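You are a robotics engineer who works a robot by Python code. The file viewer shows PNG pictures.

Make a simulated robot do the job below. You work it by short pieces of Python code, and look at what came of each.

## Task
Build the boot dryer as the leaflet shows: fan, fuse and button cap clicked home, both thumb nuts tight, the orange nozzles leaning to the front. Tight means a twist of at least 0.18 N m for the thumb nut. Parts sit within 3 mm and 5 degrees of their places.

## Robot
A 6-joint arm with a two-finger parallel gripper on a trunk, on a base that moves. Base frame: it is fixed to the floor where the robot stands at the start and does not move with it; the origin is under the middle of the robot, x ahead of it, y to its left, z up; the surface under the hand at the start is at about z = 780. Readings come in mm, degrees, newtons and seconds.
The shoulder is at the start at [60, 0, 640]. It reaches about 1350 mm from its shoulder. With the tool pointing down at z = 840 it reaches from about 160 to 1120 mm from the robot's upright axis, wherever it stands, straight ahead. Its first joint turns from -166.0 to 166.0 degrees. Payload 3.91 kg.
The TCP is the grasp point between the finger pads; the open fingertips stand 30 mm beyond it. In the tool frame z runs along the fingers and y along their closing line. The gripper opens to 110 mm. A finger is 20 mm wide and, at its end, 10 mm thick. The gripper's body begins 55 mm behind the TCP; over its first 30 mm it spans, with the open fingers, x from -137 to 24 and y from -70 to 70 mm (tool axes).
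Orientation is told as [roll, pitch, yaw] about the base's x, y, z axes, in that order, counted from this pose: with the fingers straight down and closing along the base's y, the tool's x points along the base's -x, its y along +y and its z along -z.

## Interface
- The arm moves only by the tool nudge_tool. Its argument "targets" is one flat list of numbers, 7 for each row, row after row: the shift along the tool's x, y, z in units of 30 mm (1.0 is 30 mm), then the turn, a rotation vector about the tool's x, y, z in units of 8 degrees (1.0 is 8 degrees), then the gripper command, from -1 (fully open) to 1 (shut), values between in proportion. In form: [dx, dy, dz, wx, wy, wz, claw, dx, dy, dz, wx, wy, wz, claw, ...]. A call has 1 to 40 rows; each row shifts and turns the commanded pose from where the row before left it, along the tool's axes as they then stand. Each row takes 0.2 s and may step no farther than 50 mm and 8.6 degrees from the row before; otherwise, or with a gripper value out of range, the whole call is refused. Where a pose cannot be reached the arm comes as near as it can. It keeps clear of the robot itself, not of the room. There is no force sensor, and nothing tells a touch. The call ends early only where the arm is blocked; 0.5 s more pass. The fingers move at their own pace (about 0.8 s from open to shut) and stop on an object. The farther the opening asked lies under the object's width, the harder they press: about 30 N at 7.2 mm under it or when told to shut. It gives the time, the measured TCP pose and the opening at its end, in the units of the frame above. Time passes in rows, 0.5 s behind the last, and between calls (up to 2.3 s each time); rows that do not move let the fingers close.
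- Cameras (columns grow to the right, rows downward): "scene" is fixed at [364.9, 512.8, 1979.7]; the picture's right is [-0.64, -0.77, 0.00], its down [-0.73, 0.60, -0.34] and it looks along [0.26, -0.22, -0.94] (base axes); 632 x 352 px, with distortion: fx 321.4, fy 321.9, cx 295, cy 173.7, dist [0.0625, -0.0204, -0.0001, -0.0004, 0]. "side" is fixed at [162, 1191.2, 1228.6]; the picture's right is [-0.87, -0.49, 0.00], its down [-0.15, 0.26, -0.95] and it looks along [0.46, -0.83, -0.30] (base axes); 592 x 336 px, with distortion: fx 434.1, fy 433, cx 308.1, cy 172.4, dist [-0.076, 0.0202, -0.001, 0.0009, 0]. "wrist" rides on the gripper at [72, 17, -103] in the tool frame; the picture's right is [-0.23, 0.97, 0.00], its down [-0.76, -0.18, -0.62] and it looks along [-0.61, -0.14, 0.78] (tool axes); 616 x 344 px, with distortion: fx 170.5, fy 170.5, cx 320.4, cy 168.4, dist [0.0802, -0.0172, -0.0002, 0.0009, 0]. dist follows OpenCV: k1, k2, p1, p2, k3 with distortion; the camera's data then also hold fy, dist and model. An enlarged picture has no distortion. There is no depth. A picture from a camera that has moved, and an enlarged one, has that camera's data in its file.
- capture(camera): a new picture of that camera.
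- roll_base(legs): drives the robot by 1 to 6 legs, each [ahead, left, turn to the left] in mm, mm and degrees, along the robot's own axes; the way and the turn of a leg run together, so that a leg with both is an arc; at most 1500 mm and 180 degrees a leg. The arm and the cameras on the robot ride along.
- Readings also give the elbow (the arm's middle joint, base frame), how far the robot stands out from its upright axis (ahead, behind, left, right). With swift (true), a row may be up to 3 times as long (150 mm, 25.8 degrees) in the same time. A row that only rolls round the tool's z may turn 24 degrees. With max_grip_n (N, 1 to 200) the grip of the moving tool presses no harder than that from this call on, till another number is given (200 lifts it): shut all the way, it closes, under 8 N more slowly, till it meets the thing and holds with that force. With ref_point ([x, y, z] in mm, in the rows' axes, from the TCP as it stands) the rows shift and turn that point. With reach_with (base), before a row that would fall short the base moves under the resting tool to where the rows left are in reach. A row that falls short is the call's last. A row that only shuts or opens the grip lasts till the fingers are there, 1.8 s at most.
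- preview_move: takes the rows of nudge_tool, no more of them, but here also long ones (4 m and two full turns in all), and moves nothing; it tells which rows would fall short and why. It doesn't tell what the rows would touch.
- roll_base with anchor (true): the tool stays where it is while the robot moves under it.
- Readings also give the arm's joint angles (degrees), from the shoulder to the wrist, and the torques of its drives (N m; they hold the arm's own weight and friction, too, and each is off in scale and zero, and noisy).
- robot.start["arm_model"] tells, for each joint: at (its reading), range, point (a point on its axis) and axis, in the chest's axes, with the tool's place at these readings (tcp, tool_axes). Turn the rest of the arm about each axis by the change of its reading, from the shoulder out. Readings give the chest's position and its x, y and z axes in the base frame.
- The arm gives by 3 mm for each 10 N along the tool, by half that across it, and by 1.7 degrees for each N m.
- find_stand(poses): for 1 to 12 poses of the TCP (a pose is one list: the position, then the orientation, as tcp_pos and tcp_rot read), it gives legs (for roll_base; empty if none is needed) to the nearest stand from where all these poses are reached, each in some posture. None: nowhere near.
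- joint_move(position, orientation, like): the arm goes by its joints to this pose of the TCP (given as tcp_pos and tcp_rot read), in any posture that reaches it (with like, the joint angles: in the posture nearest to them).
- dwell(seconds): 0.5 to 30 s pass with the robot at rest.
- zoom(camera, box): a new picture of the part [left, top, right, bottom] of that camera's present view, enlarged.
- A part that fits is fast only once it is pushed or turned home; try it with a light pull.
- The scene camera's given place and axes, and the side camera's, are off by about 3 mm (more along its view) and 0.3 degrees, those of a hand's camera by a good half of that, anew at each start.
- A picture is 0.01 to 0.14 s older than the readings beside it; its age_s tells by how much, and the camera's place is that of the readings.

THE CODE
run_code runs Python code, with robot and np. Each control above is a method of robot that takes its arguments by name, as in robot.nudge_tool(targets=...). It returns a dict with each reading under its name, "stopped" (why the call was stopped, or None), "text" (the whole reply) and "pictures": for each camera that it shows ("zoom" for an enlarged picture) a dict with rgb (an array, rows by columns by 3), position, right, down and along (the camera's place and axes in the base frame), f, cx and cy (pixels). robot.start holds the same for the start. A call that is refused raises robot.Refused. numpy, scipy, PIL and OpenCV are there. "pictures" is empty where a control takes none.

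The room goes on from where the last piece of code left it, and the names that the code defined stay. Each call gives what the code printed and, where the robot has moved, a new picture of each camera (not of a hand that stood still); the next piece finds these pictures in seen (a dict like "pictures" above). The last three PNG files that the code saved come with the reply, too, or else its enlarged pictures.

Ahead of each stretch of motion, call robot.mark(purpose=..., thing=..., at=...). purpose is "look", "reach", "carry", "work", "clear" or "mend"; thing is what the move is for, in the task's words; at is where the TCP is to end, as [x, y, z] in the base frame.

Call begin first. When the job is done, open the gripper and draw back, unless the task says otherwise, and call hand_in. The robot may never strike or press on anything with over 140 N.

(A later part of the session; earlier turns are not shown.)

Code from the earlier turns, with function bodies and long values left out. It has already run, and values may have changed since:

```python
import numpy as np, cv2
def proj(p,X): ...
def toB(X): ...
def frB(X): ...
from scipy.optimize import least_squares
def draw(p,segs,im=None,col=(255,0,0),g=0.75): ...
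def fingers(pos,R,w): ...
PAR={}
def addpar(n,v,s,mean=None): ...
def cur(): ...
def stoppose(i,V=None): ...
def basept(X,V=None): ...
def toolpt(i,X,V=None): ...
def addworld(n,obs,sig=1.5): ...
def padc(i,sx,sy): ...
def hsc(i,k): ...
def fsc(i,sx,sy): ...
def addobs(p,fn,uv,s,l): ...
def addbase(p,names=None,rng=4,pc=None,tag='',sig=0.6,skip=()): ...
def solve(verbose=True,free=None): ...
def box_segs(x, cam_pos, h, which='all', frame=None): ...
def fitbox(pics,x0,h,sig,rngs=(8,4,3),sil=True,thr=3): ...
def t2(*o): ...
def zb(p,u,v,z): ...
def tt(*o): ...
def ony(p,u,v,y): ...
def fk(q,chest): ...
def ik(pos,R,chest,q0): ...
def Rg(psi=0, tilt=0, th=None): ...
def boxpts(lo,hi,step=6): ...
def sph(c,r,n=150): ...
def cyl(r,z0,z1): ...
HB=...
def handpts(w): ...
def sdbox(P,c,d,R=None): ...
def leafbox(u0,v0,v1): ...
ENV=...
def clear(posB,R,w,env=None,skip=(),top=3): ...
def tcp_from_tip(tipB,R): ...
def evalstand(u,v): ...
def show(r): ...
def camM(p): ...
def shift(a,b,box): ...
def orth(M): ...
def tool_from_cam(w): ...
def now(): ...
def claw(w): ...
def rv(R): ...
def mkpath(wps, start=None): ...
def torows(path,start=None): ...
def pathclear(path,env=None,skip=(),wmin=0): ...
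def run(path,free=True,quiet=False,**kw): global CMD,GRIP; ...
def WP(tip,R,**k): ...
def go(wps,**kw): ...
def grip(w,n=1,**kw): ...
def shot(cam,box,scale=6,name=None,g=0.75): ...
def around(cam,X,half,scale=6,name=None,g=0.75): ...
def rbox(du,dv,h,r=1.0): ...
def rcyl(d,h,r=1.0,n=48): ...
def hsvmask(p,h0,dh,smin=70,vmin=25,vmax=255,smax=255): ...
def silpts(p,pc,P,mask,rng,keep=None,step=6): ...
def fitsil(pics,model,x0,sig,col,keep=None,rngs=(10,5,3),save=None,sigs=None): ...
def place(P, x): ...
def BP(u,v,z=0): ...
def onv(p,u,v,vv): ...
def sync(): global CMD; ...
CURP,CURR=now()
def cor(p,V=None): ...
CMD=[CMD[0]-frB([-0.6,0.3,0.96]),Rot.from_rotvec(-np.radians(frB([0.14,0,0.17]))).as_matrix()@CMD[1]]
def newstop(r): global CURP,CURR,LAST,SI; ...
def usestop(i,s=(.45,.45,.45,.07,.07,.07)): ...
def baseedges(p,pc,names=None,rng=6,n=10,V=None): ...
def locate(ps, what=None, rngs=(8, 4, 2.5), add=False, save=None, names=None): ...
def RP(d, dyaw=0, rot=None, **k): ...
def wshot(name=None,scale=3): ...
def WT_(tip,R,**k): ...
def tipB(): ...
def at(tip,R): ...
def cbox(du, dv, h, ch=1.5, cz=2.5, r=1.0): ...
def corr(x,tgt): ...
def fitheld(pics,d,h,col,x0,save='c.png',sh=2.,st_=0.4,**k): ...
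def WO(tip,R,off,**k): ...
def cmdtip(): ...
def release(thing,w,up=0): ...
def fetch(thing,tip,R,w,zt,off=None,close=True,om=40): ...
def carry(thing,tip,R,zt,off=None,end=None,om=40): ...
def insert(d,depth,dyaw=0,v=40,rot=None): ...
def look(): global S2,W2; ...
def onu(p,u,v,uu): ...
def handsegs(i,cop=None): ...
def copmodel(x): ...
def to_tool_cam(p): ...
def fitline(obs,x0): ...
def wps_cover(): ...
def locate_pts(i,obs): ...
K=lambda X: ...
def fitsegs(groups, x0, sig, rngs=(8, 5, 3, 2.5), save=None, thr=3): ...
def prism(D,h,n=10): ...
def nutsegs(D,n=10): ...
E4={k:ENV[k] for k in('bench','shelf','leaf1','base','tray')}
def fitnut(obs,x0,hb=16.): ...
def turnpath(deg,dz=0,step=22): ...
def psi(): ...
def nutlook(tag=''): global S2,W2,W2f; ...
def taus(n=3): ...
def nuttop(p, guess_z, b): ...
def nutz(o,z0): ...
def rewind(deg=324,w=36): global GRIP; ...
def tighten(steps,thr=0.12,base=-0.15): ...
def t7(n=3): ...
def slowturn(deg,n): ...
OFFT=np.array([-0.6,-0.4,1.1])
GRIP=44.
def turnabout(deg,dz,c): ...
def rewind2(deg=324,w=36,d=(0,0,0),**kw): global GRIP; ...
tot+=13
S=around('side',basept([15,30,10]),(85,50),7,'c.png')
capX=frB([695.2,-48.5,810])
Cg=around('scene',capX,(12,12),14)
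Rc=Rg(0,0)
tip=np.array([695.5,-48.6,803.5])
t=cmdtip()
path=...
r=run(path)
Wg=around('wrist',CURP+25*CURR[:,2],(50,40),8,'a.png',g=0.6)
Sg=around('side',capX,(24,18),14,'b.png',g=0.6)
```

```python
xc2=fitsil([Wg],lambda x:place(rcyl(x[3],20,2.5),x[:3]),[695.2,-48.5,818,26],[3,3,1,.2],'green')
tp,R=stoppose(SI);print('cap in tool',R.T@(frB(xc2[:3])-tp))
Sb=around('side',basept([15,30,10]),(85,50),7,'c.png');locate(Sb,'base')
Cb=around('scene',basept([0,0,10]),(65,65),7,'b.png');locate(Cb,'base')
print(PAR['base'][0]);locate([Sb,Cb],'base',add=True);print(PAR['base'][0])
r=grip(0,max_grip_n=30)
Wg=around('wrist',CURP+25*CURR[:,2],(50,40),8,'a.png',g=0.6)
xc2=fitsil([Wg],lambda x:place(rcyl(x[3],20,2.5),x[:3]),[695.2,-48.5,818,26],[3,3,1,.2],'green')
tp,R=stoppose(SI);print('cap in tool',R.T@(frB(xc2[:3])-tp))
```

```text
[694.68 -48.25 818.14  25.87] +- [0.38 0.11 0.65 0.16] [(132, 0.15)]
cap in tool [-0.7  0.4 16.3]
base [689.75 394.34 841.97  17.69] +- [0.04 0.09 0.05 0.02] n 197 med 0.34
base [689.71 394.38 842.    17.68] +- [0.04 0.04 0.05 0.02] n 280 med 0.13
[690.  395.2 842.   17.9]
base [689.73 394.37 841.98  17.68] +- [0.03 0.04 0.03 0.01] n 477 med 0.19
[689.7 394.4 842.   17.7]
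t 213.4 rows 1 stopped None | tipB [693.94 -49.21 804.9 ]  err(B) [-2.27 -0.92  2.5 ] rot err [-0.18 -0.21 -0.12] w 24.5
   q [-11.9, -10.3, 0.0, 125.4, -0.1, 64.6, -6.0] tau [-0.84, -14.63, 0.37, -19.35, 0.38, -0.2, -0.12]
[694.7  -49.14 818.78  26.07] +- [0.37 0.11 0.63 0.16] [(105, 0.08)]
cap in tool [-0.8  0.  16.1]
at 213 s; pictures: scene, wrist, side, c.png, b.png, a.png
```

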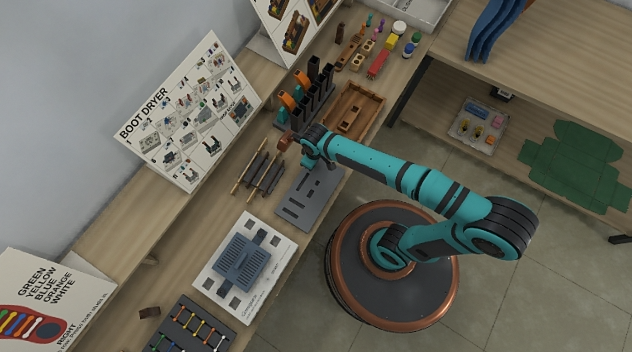

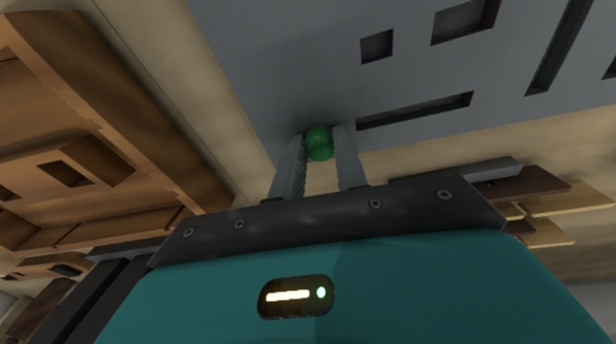

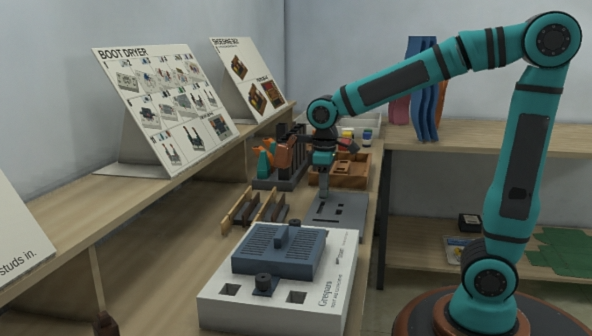

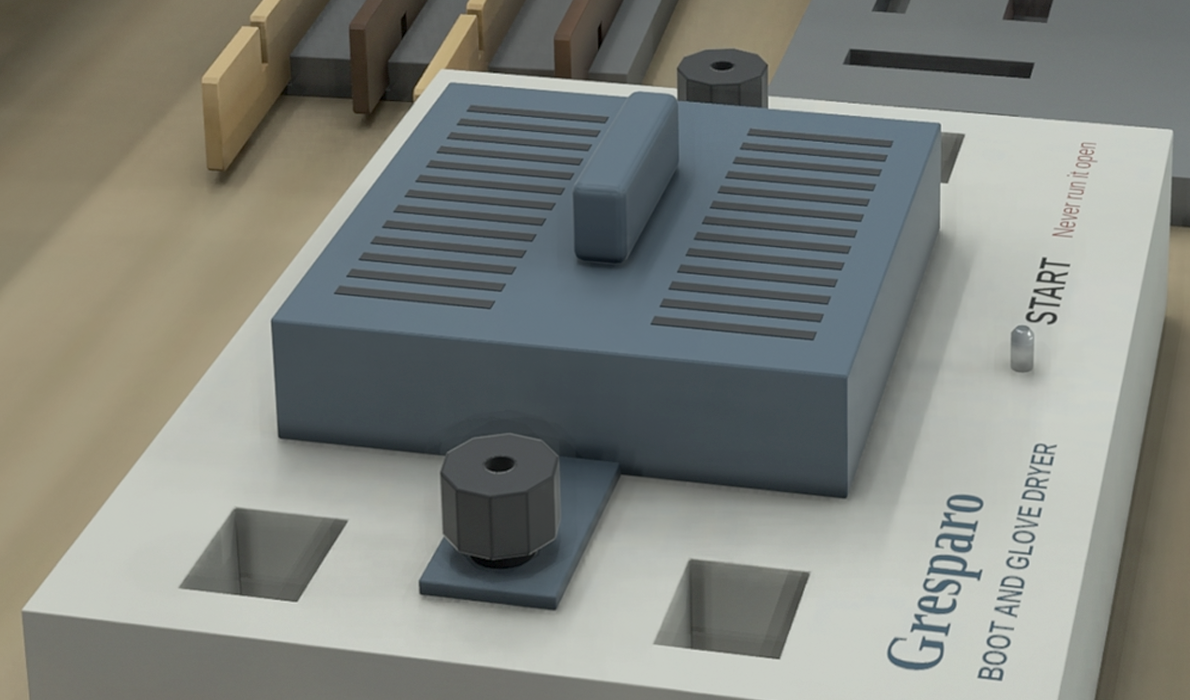

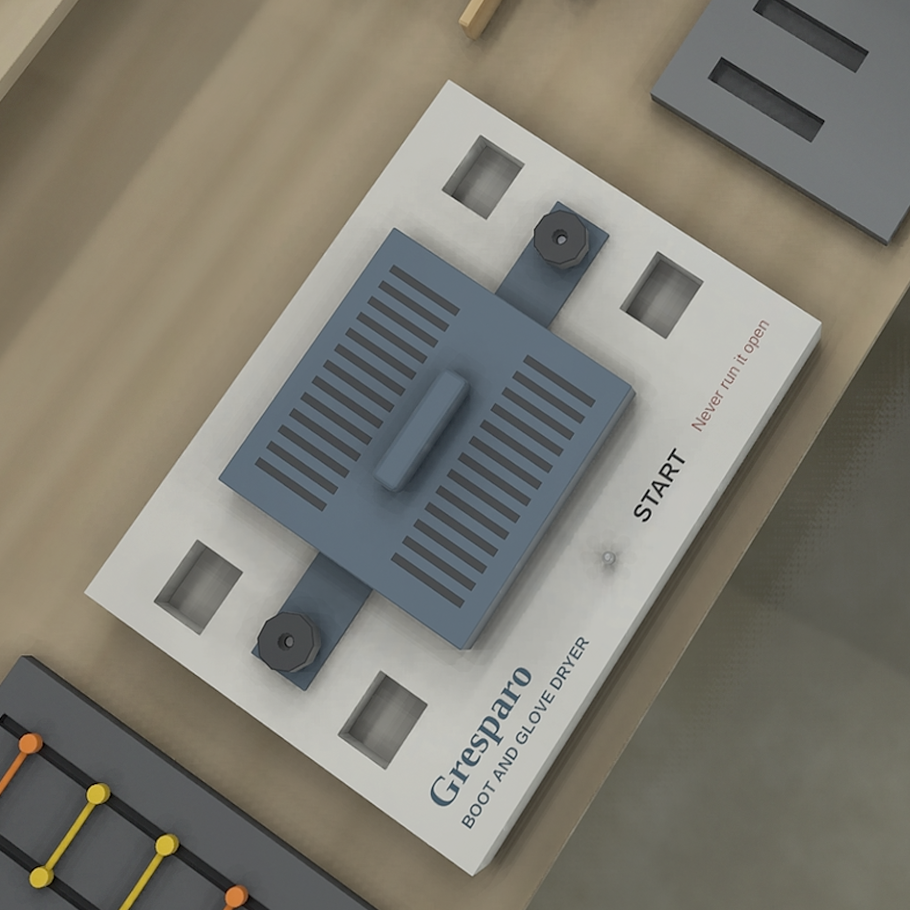

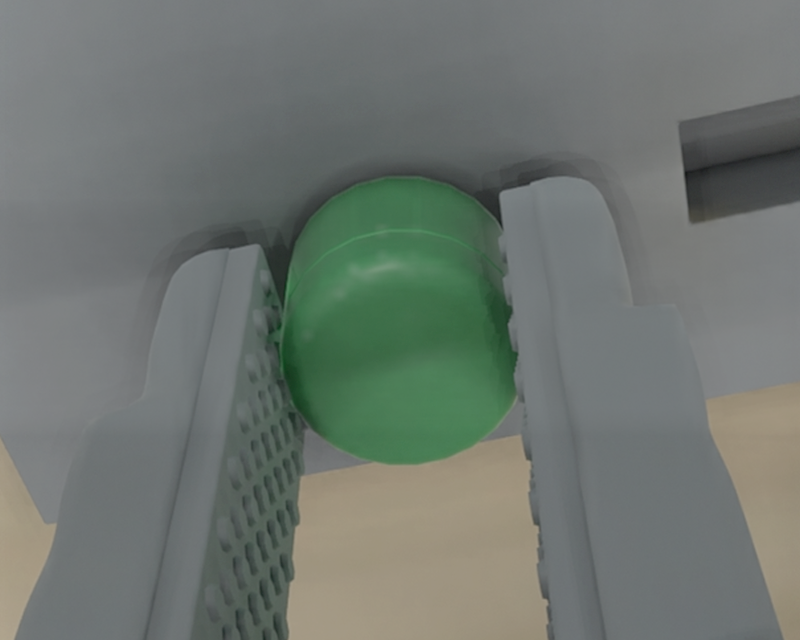

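```python
print(t2((Sb,1022,331),(Cb,608,557)),BP(-89,0,11))
capT=np.array([-0.8,0,0]);Rc=Rg(0,0)
tip=np.array([*BP(-89,0)[:2],863.5])-toB(Rc@capT);t=cmdtip()
OFFB2=np.array([-0.8,-0.3,2.0])
path=mkpath([WP([t[0],t[1],885],CMD[1],v=130,b=1),WO([tip[0]-1,tip[1],895],Rc,OFFB2,v=230,b=1),WO(tip,Rc,OFFB2,v=70)])
HB['held']=rcyl(26,20)*[1,1,-1]+[0,0,16]
print(pathclear(path[3:],E4,wmin=25));del HB['held']
robot.mark(purpose='carry',thing='button cap',at=at([tip[0],tip[1],848],Rc))
r=run(path)
```

```text
(array([600.6, 394.9, 852.2]), np.float64(0.7)) [600.7 395.  853. ]
[(13.5, 'held', 'base'), (13.5, 'held', 'cover'), (19.5, 'fingers', 'base'), (19.8, 'fingers', 'cover')]
t 217.4 rows 18 stopped None | tipB [601.5  395.53 863.89]  err(B) [0.69 0.32 2.39] rot err [-0.22 -0.14 -0.14] w 24.5
   q [-65.7, -4.3, 0.0, 113.3, -0.3, 70.9, 47.8] tau [-0.82, -21.49, 1.22, -20.16, 0.27, -0.06, -0.15]
at 217 s; pictures: scene, wrist, side
```

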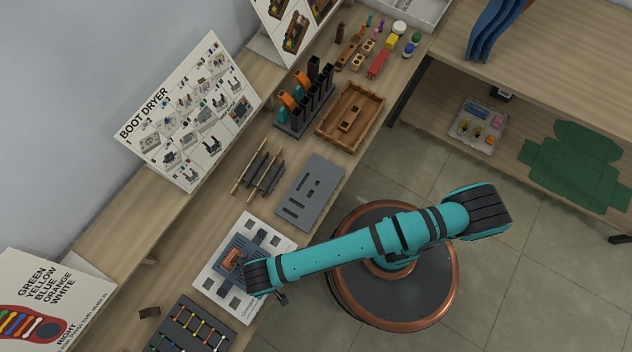

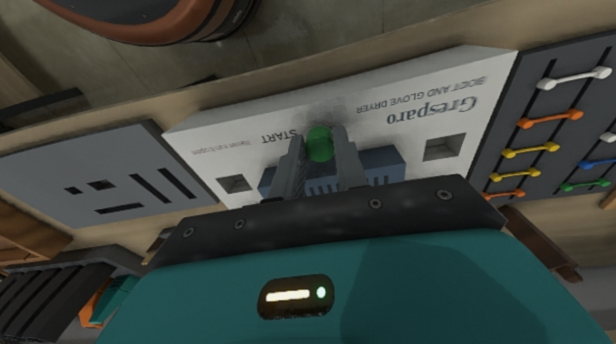

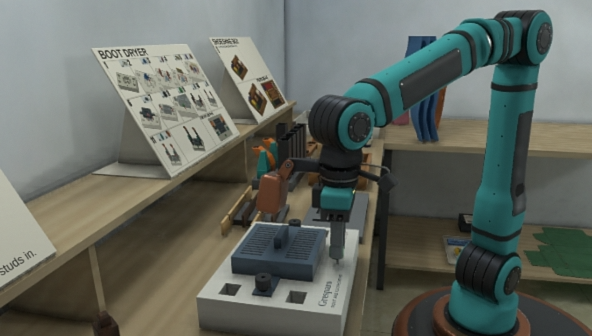

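```python
W=wshot();locate(W,save='a.png')
Wg=around('wrist',CURP+25*CURR[:,2],(50,40),8,'b.png',g=0.6)
Sg=around('side',basept([-89,0,18]),(24,20),16,'c.png',g=0.6)
tp,R=stoppose(SI)
print('cap axis bottom',toB(tp+R@(capT+[0,0,36.1])),'pin',BP(-89,0,11.1))
print('side',proj(cor(Sg),tp+R@(capT+[0,0,36.1])),'pin top',proj(cor(Sg),basept([-89,0,11.1])),proj(cor(Sg),basept([-89,0,0])))
print('wrist pin',proj(cor(Wg),basept([-89,0,11.1])),proj(cor(Wg),basept([-89,0,0])))
xc2=fitsil([Wg,Sg],lambda x:place(rcyl(26,20,2.5),x[:3]),toB(tp+R@(capT+[0,0,16.1])),[3,3,1],'green')
```

```text
stop89 [-0.66 -0.11 -0.13  0.07 -0.04  0.07] +- [0.09 0.2  0.09 0.06 0.08 0.04] n 137 med 0.18
  seen tip [600.87 395.66 863.76]  minus cmd [0.14 0.34 2.26] [-0.16 -0.2  -0.06]
cap axis bottom [601.7 395.6 857.7] pin [600.7 395.  853.1]
side [374.3 343.9] pin top [382.8 378.8] [380.8 467.5]
wrist pin [394.8 245.1] [395.5 202.2]
[602.51 395.81 876.74] +- [0.1  0.09 0.18] [(87, 0.18), (75, 0.12)]
at 217 s; pictures: a.png, b.png, c.png
```

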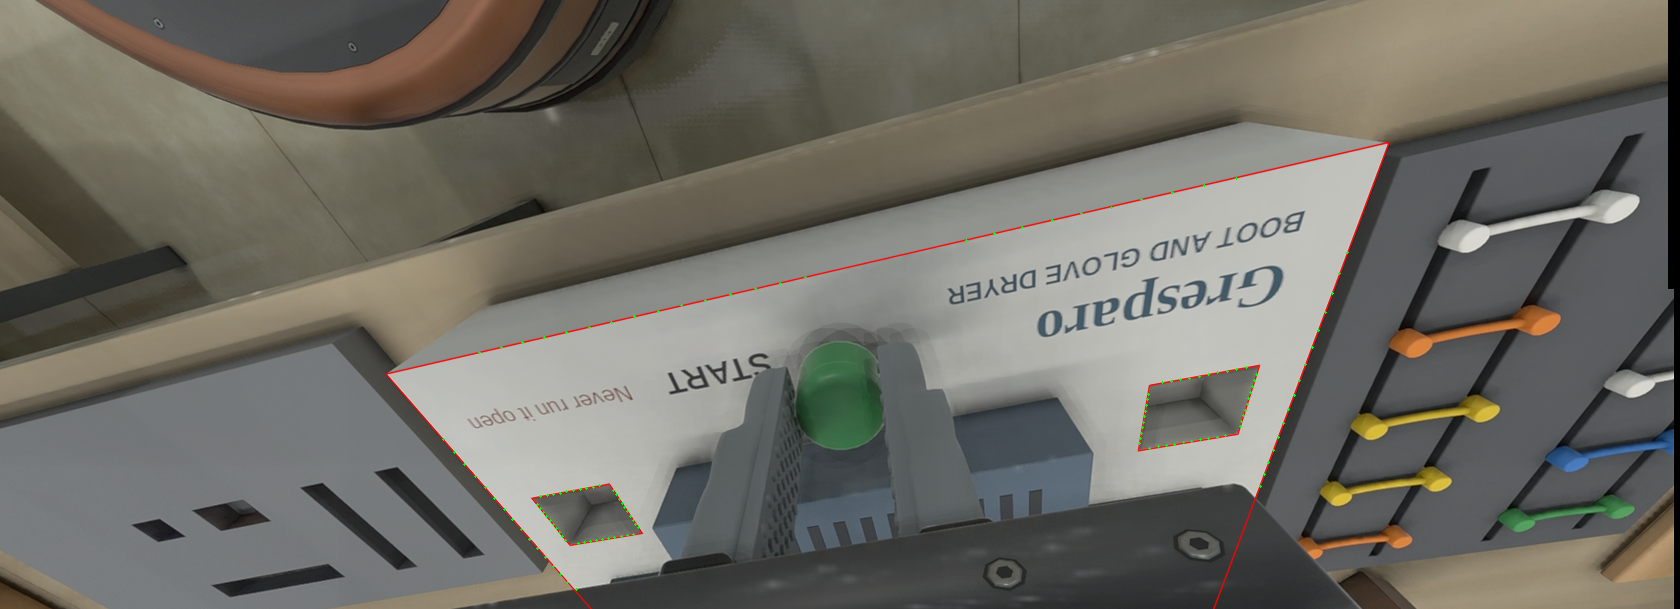

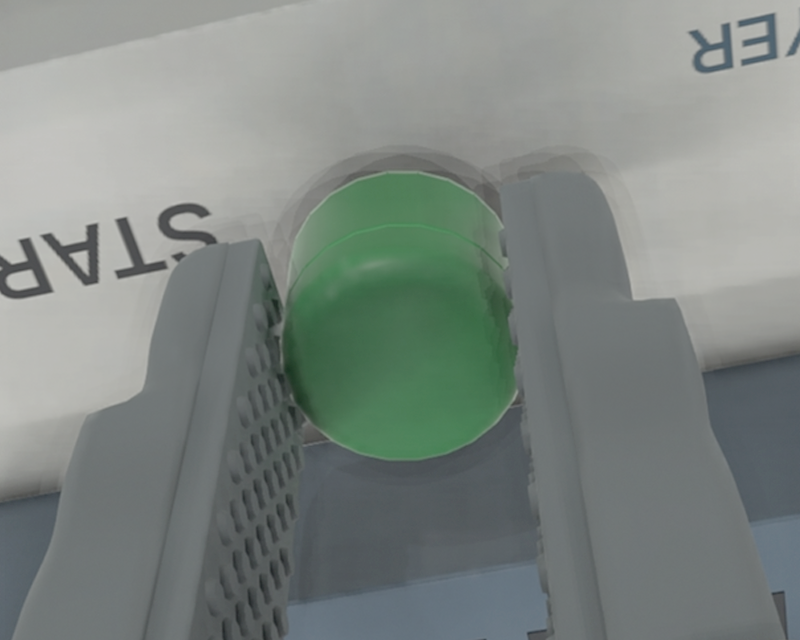

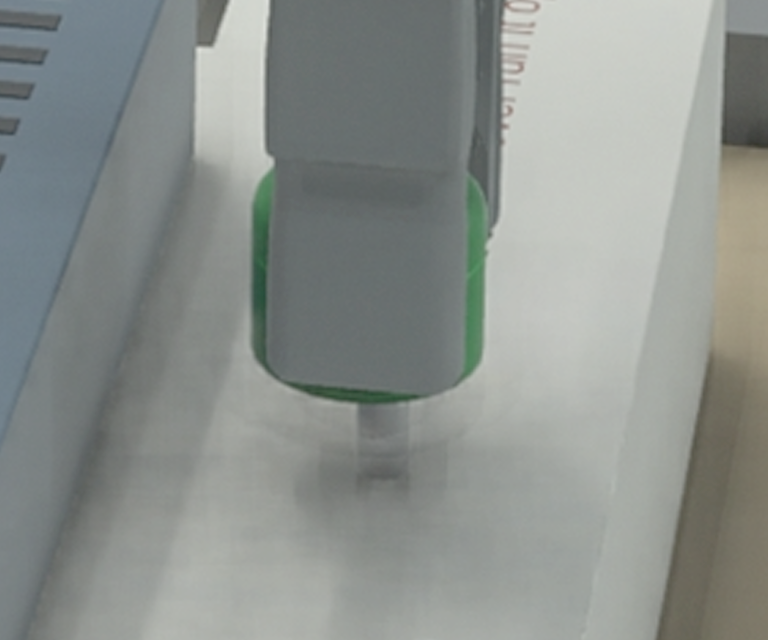

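```python
go([RP([-1.75,-0.75,-2.0],v=15,b=0.6),RP([-1.75,-0.75,-12],v=25)])
W=wshot();locate(W)
Wg=around('wrist',CURP+25*CURR[:,2],(50,40),8,'b.png',g=0.6)
Sg=around('side',basept([-89,0,18]),(24,20),16,'c.png',g=0.6)
tp,R=stoppose(SI)
xc2=fitsil([Wg,Sg],lambda x:place(rcyl(26,20,2.5),x[:3]),toB(tp+R@(capT+[0,0,16.1])),[3,3,1],'green')
```

```text
t 219.0 rows 5 stopped None | tipB [599.1  395.18 851.17]  err(B) [0.06 0.72 1.67] rot err [-0.21 -0.1  -0.11] w 24.5
   q [-65.8, -4.1, 0.0, 114.4, -0.3, 69.6, 47.9] tau [0.73, -21.41, 0.64, -20.02, 0.15, -0.24, -0.13]
stop90 [ 0.11  0.09  0.63  0.06 -0.06  0.06] +- [0.08 0.19 0.09 0.06 0.08 0.04] n 132 med 0.2
  seen tip [599.28 395.25 851.8 ]  minus cmd [0.3  0.68 2.3 ] [-0.17 -0.18 -0.05]
[600.99 395.28 864.43] +- [0.1  0.09 0.19] [(91, 0.17), (50, 0.17)]
at 219 s; pictures: scene, wrist, side, b.png, c.png
```

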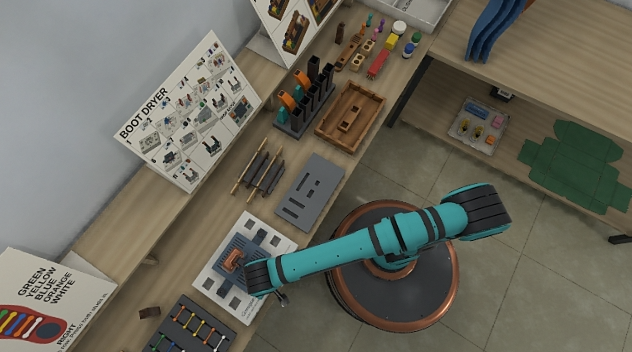

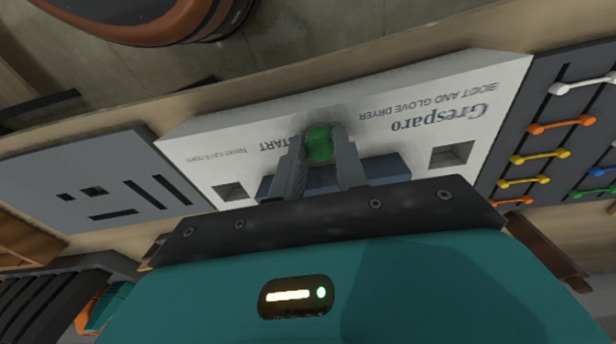

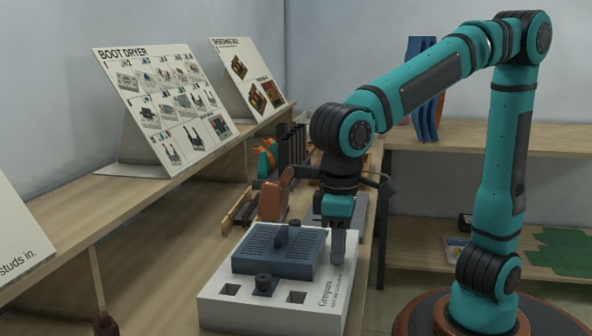

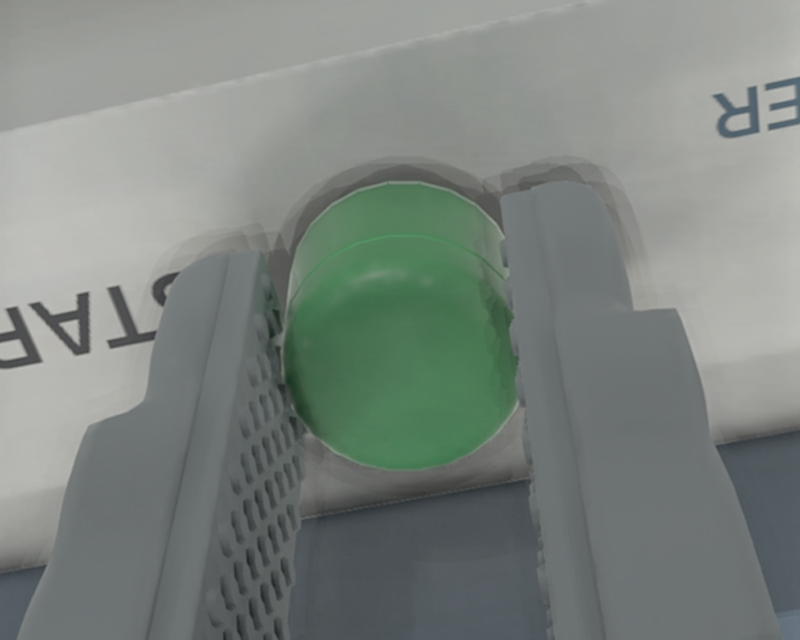

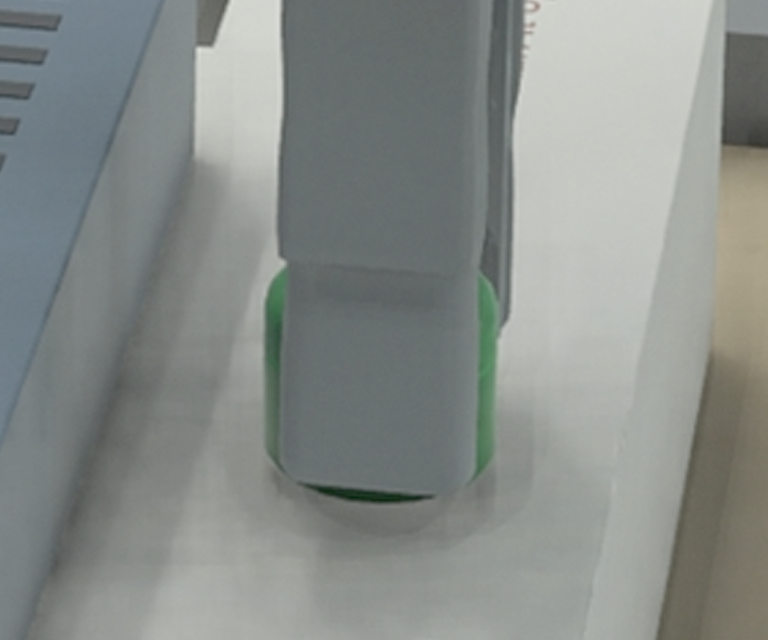

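```python
robot.mark(purpose='work',thing='button cap',at=(CMD[0]+[0,0,-3]).round(1).tolist())
z0=cmdtip()[2]
go([RP([-0.1,-0.1,-10.3],v=15)])
W=wshot();locate(W)
Wg=around('wrist',CURP+25*CURR[:,2],(50,40),8,'b.png',g=0.6)
Sg=around('side',basept([-89,0,18]),(24,20),16,'c.png',g=0.6)
tp,R=stoppose(SI)
xc2=fitsil([Wg,Sg],lambda x:place(rcyl(26,20,2.5),x[:3]),toB(tp+R@(capT+[0,0,16.1])),[3,3,1],'green')
```

```text
t 220.3 rows 6 stopped None | tipB [598.26 394.87 849.47]  err(B) [-0.73  0.29 10.27] rot err [ 0.2  -0.22 -0.16] w 24.5
   q [-65.7, -4.1, 0.0, 114.7, -0.1, 69.0, 47.9] tau [0.34, -11.71, 0.52, -11.42, 0.01, -0.35, -0.09]
stop91 [ 0.4   0.57 -0.3   0.02 -0.07  0.1 ] +- [0.08 0.18 0.09 0.05 0.08 0.04] n 131 med 0.21
  seen tip [598.85 395.28 849.17]  minus cmd [-0.03  0.81  9.97] [ 0.2  -0.29 -0.06]
[600.58 395.25 861.8 ] +- [0.11 0.08 0.19] [(93, 0.14), (47, 0.16)]
at 220 s; pictures: scene, wrist, side, b.png, c.png
```

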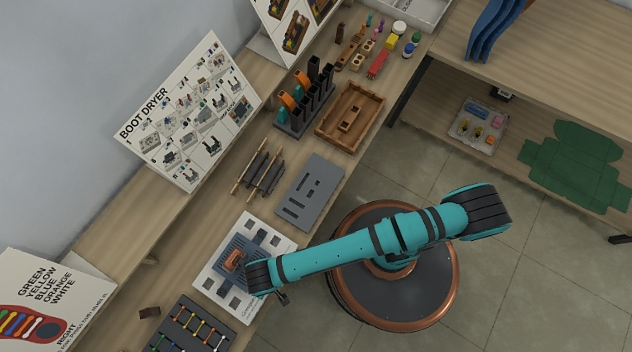

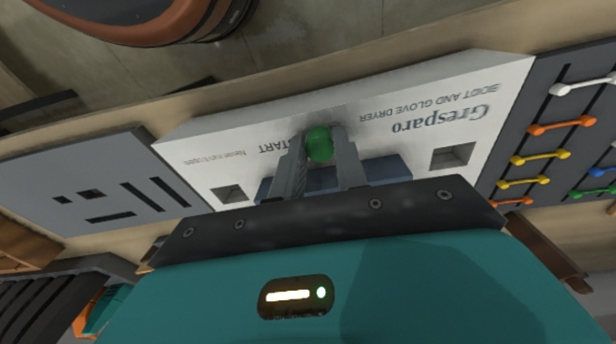

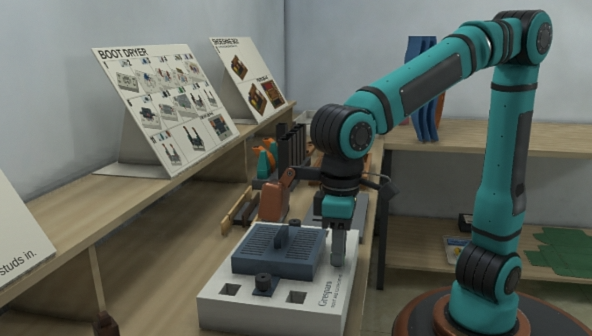

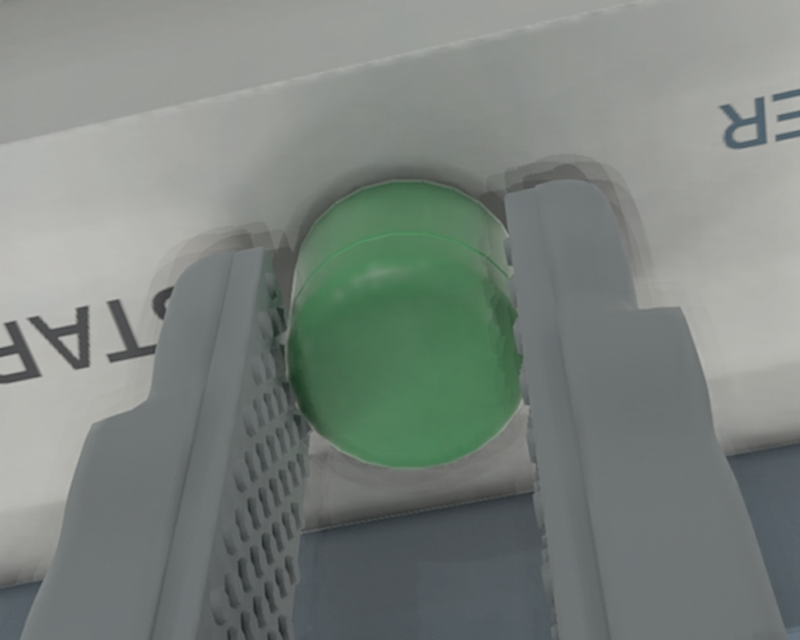

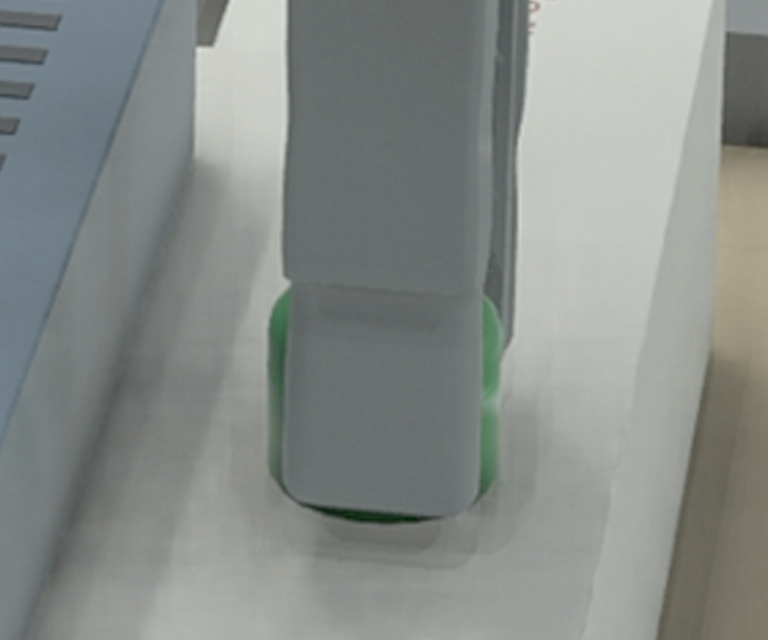

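```python
go([RP([0,0,9.8],v=20)])
robot.dwell(seconds=0.5)
W=wshot();locate(W)
Wg=around('wrist',CURP+25*CURR[:,2],(50,40),8,'b.png',g=0.6)
Sg2=around('side',basept([-89,0,18]),(24,20),16,'c.png',g=0.6)
tp,R=stoppose(SI)
xc2=fitsil([Wg,Sg2],lambda x:place(rcyl(26,20,2.5),x[:3]),toB(tp+R@(capT+[0,0,16.1])),[3,3,1],'green')
```

```text
t 221.3 rows 4 stopped None | tipB [598.24 394.92 849.55]  err(B) [-0.7   0.38  0.55] rot err [ 0.12 -0.1  -0.08] w 24.5
   q [-65.7, -4.1, 0.0, 114.7, 0.0, 69.1, 47.8] tau [0.08, -23.12, 1.35, -22.76, 0.0, -0.1, -0.17]
stop92 [ 0.42  0.46 -0.35 -0.01 -0.08  0.1 ] +- [0.08 0.18 0.09 0.05 0.08 0.04] n 130 med 0.19
  seen tip [598.82 395.21 849.2 ]  minus cmd [-0.07  0.73  0.2 ] [ 0.09 -0.18  0.02]
[600.6  395.23 861.84] +- [0.1  0.08 0.19] [(97, 0.13), (49, 0.13)]
at 222 s; pictures: scene, wrist, side, b.png, c.png
```

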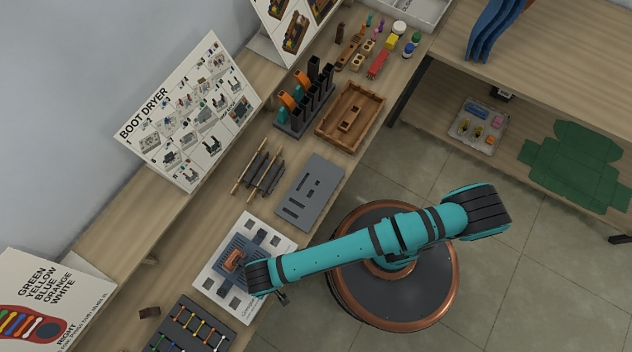

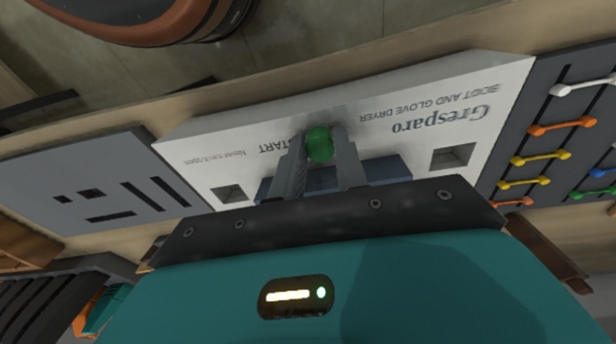

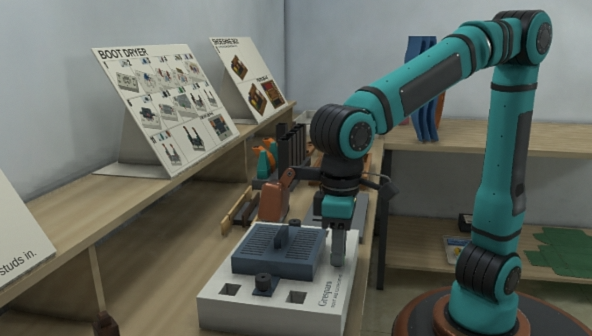

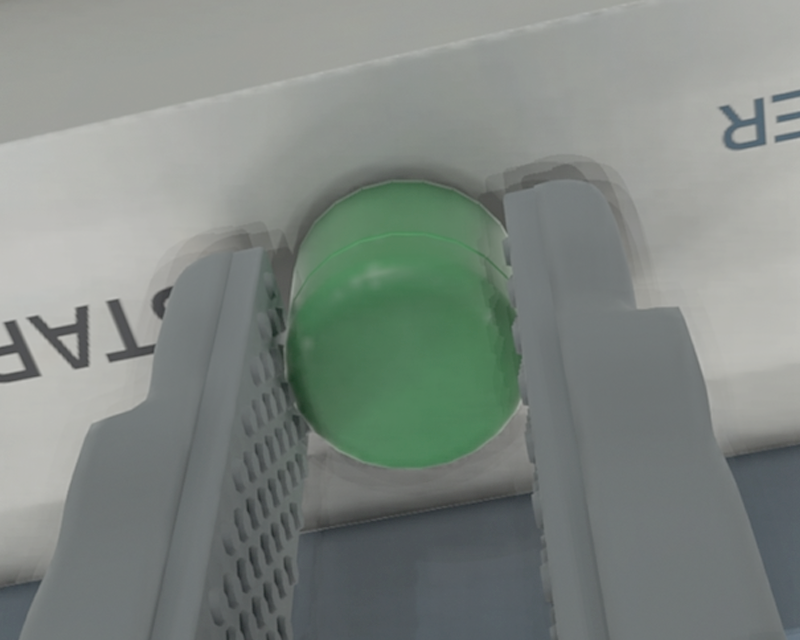

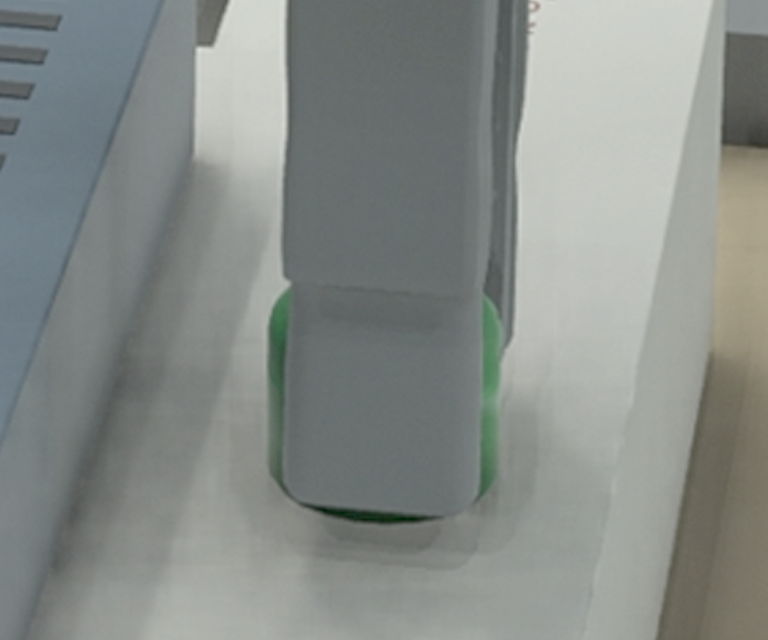

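```python
RK=around('side',frB([865,-270,875]),(40,42),12,'a.png',g=0.55)
RC=around('scene',frB([865,-270,875]),(48,52),10,'b.png',g=0.55)
LF=shot('side',[130,75,245,180],10,'c.png',g=0.9)
```

```text
at 222 s; pictures: a.png, b.png, c.png
```

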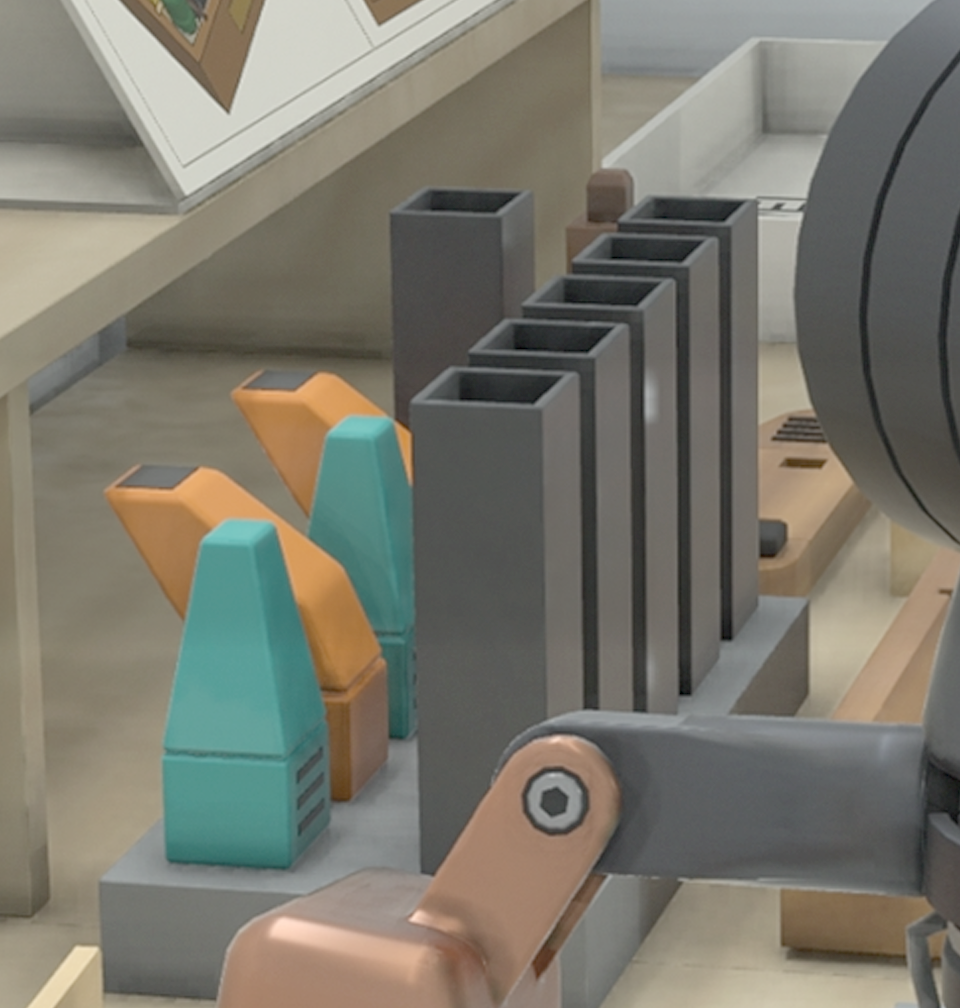

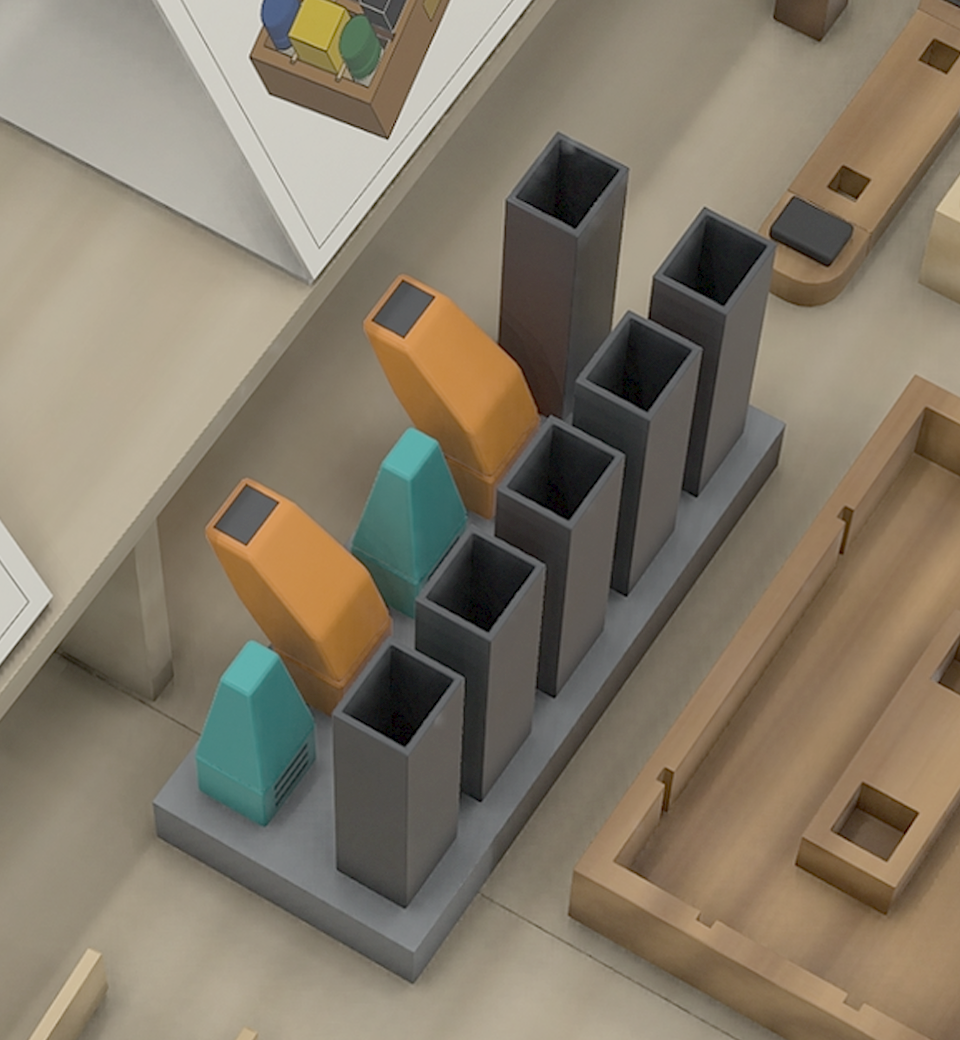

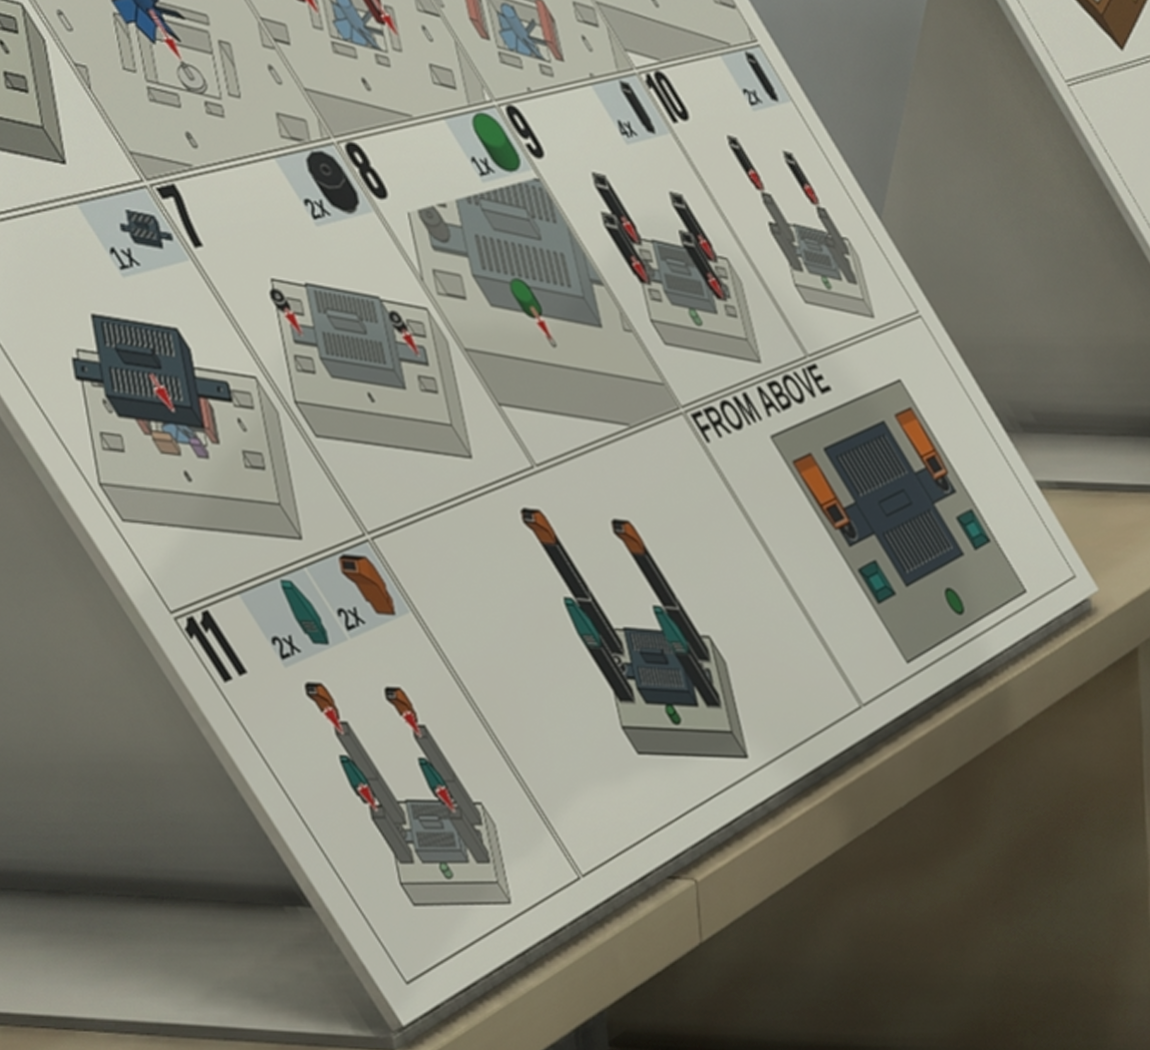

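```python
sc=[[(333,713),(391,641),(464,677),(407,749)],[(415,598),(472,527),(546,564),(489,634)],[(496,487),(551,417),(625,454),(570,523)],[(575,380),(631,311),(701,348),(648,415)],[(653,276),(706,208),(775,245),(723,311)],[(506,200),(559,133),(629,168),(577,234)]]
sd=[[(410,404),(448,366),(579,371),(543,407)],[(469,351),(501,319),(628,323),(597,357)],[(523,305),(553,275),(675,279),(645,310)],[(572,262),(602,232),(718,237),(689,267)],[(619,223),(647,196),(757,199),(732,227)],[(390,212),(423,188),(533,190),(502,215)]]
TUBE=[]
def rim(x): 
    du,dv=x[4],x[5];return place(np.array([[du/2,dv/2,0],[du/2,-dv/2,0],[-du/2,-dv/2,0],[-du/2,dv/2,0]]),x[:4])
for a,b in zip(sc,sd):
    P=np.array([t2((RC,*p),(RK,*q))[0] for p,q in zip(a,b)])
    s=least_squares(lambda x:np.r_[(proj(cor(RC),rim(x))-a).ravel(),(proj(cor(RK),rim(x))-b).ravel()],[*P.mean(0),0,33,39])
    with np.printoptions(precision=2): print(s.x,np.abs(s.fun).mean().round(2))
    TUBE.append(s.x)
print('bottoms',[zb(RC,*p,811).round(1) for p in [(336,869),(407,906),(458,836),(482,799),(556,696),(627,594),(697,494)]])
print('rack',[zb(RC,*p,811).round(1) for p in [(153,803),(415,950),(785,425)]])
for k,v in ENV.items(): print(k,np.round(v[0],1),np.round(v[1],1))
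```

```text
[ 831.21 -154.19  935.86   -0.14   33.24   38.13] 1.84
[ 831.19 -212.54  935.76    0.12   33.52   38.06] 1.61
[ 830.95 -270.78  935.56   -0.03   33.5    38.28] 1.3
[ 830.56 -328.57  935.68   -0.64   33.13   38.77] 1.38
[ 830.15 -386.31  935.42   -0.44   32.78   38.76] 1.14
[ 898.13 -386.41  935.86   -0.1    33.23   38.71] 0.91
bottoms [array([ 848.4, -134.7,  811. ]), array([ 814.9, -136. ,  811. ]), array([ 814.3, -174.2,  811. ]), array([ 814.9, -194.1,  811. ]), array([ 814.3, -251.8,  811. ]), array([ 814.5, -309.9,  811. ]), array([ 814.5, -368.3,  811. ])]
rack [array([ 928.5, -120. ,  811. ]), array([ 801.6, -120.9,  811. ]), array([ 800.1, -418.7,  811. ])]
bench [900   0 760] [ 690 3000   42]
shelf [1101.5  399.4  942.3] [ 298 3000   16]
leaf1 [1030.7  101.  1080.7] [  8 422 304]
leaf2 [1025.7 -499.  1080.7] [  8 442 304]
leaf3 [1035.7  841.5 1080.7] [  8 417 304]
leg1 [1090 -180  856] [252  20 152]
leg2 [1090  560  856] [252  40 152]
base [689.8 395.4 811.5] [230 300  61]
tray [645  43 789] [150 290  17]
rack [ 865 -270  796] [128 304  30]
shoebox [ 660 -280  802] [155 265  42]
slats [830  90 800] [110 240  40]
at 222 s; pictures: none, as the robot has not moved
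```

```python
I3=np.eye(3)
E5=dict(ENV);E5.update({k:E4[k] for k in ['cover','handle','nutL','nutR']})
E5['slats']=(np.array([830,90,808.]),np.array([115,245,56.]),I3)
E5['cap']=(np.array([600.7,395,852.]),np.array([26,26,20.]),I3)
TP=[np.array([831.2-0.25*i,-154.6-58*i]) for i in range(5)]+[np.array([898.2,-386.6])]
def tubebox(c,top,h=125): return (np.array([c[0],c[1],top-h/2]),np.array([33.4,39,h]),I3)
for i,c in enumerate(TP): E5['t%d'%(i+1)]=tubebox(c,936)
NP={k:np.array([899.0-0.25*i,-154.8-58*i]) for i,k in enumerate(['teal1','or1','teal2','or2'])}
for k,c in NP.items():
    E5[k]=(np.array([c[0],c[1],826.]),np.array([33.4,39,30.]),I3)
    if k[0]=='t': E5[k+'top']=(np.array([c[0],c[1],868.5]),np.array([26,30,55.]),I3)
    else: E5[k+'top']=(np.array([c[0]+18,c[1],866.5]),np.array([68,38,51.]),I3)
print(E5['leaf1'][2].round(2),E4['base'][2].round(2))
Rt=Rg(89.8,0)
def fetchpath(tip,R,w,zup,zh,off=OFFT,vd=80,om=42,mid=None,b2=0.8):
    t=cmdtip()
    wps=[WP([t[0],t[1],zup],CMD[1],v=140,b=1)]
    if mid: wps+=mid
    wps+=[WO([tip[0],tip[1],zh],R,off,v=240,b=b2,w=w,om=om),WO(tip,R,off,v=vd)]
    return mkpath(wps)
G0=GRIP;GRIP=38
path=fetchpath([*TP[0],905],Rt,50,895,962,off=np.array([-1.0,-0.3,1.6]));GRIP=G0
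print(len(path),pathclear(path,E5))
pv=robot.preview_move(targets=[float(x) for x in torows(path).ravel()]);print(pv['text'][:300])
print(np.array([np.r_[toB(p+30*R[:,2]),w] for p,R,w in path]).round(0))
```

```text
[[ 0.9  0.   0.5]
 [ 0.   1.   0. ]
 [-0.5  0.   0.9]] [[ 1.  0.  0.]
 [-0.  1.  0.]
 [ 0.  0.  1.]]
21 [(5.5, 'fingers', 'cap'), (7.3, 'fingers', 't1'), (20.1, 'fingers', 'base'), (20.2, 'fingers', 'teal1top')]
every row is in reach
[[ 599.  394.  862.   38.]
 [ 599.  394.  888.   38.]
 [ 605.  379.  897.   38.]
 [ 619.  346.  901.   39.]
 [ 637.  304.  906.   40.]
 [ 656.  261.  911.   41.]
 [ 674.  219.  916.   42.]
 [ 692.  176.  921.   43.]
 [ 710.  134.  926.   44.]
 [ 728.   91.  931.   45.]
 [ 746.   49.  936.   46.]
 [ 764.    6.  941.   46.]
 [ 782.  -36.  946.   47.]
 [ 800.  -79.  951.   48.]
 [ 817. -120.  956.   49.]
 [ 829. -146.  958.   50.]
 [ 832. -154.  951.   50.]
 [ 832. -154.  936.   50.]
 [ 832. -154.  920.   50.]
 [ 832. -154.  908.   50.]
 [ 832. -154.  903.   50.]]
at 222 s; pictures: scene, wrist, side
```

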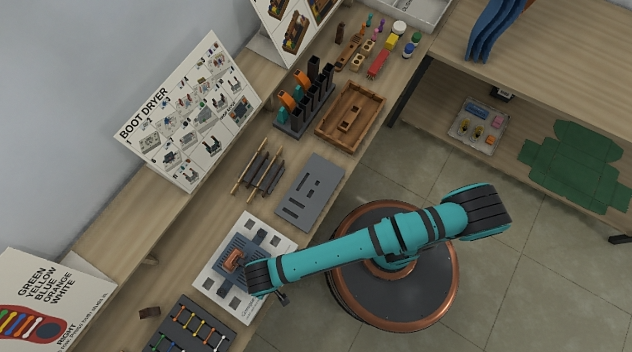

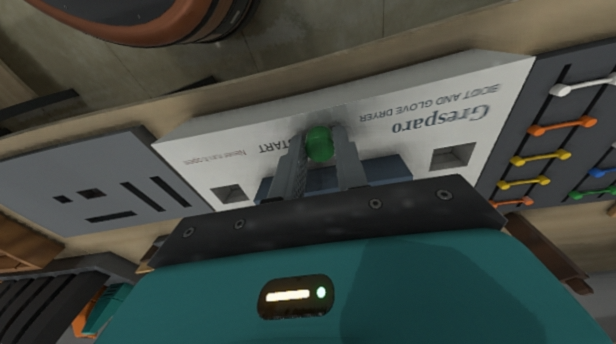

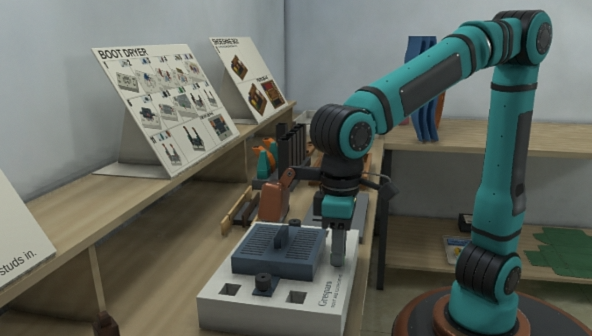

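```python
release('button cap',38)
OFFR=np.array([-1.0,-0.3,1.6])
tip=[*TP[0],905]
path=fetchpath(tip,Rt,52,895,970,off=OFFR)
robot.mark(purpose='reach',thing='tube',at=at(tip,Rt))
r=run(path)
W=wshot('a.png')
S=around('side',frB([831,-155,915]),(28,25),14,'b.png',g=0.6)
Sg=around('side',basept([-89,0,12]),(20,16),16,'c.png',g=0.7)
xc=fitsil([Sg],lambda x:place(rcyl(26,20,2.5),x[:3]),[600.6,395.1,862],[3,.2,2],'green')
```

```text
t 222.8 rows 1 stopped None | tipB [598.5  395.07 851.38]  err(B) [-0.38  0.59  2.38] rot err [ 0.01  0.01 -0.54] w 38.5
t 228.0 rows 21 stopped None | tipB [ 827.94 -156.39  906.15]  err(B) [-4.26 -2.15  2.75] rot err [ 0.13  0.01 -0.38] w 51.4
   q [-3.1, 1.8, 0.0, 102.3, 0.2, 75.8, -104.3] tau [-0.51, -26.91, -0.03, -20.81, 0.58, 0.07, -0.15]
[600.68 395.11 861.6 ] +- [0.16 0.2  0.24] [(116, 0.27)]
at 228 s; pictures: scene, wrist, side, a.png, b.png, c.png
```

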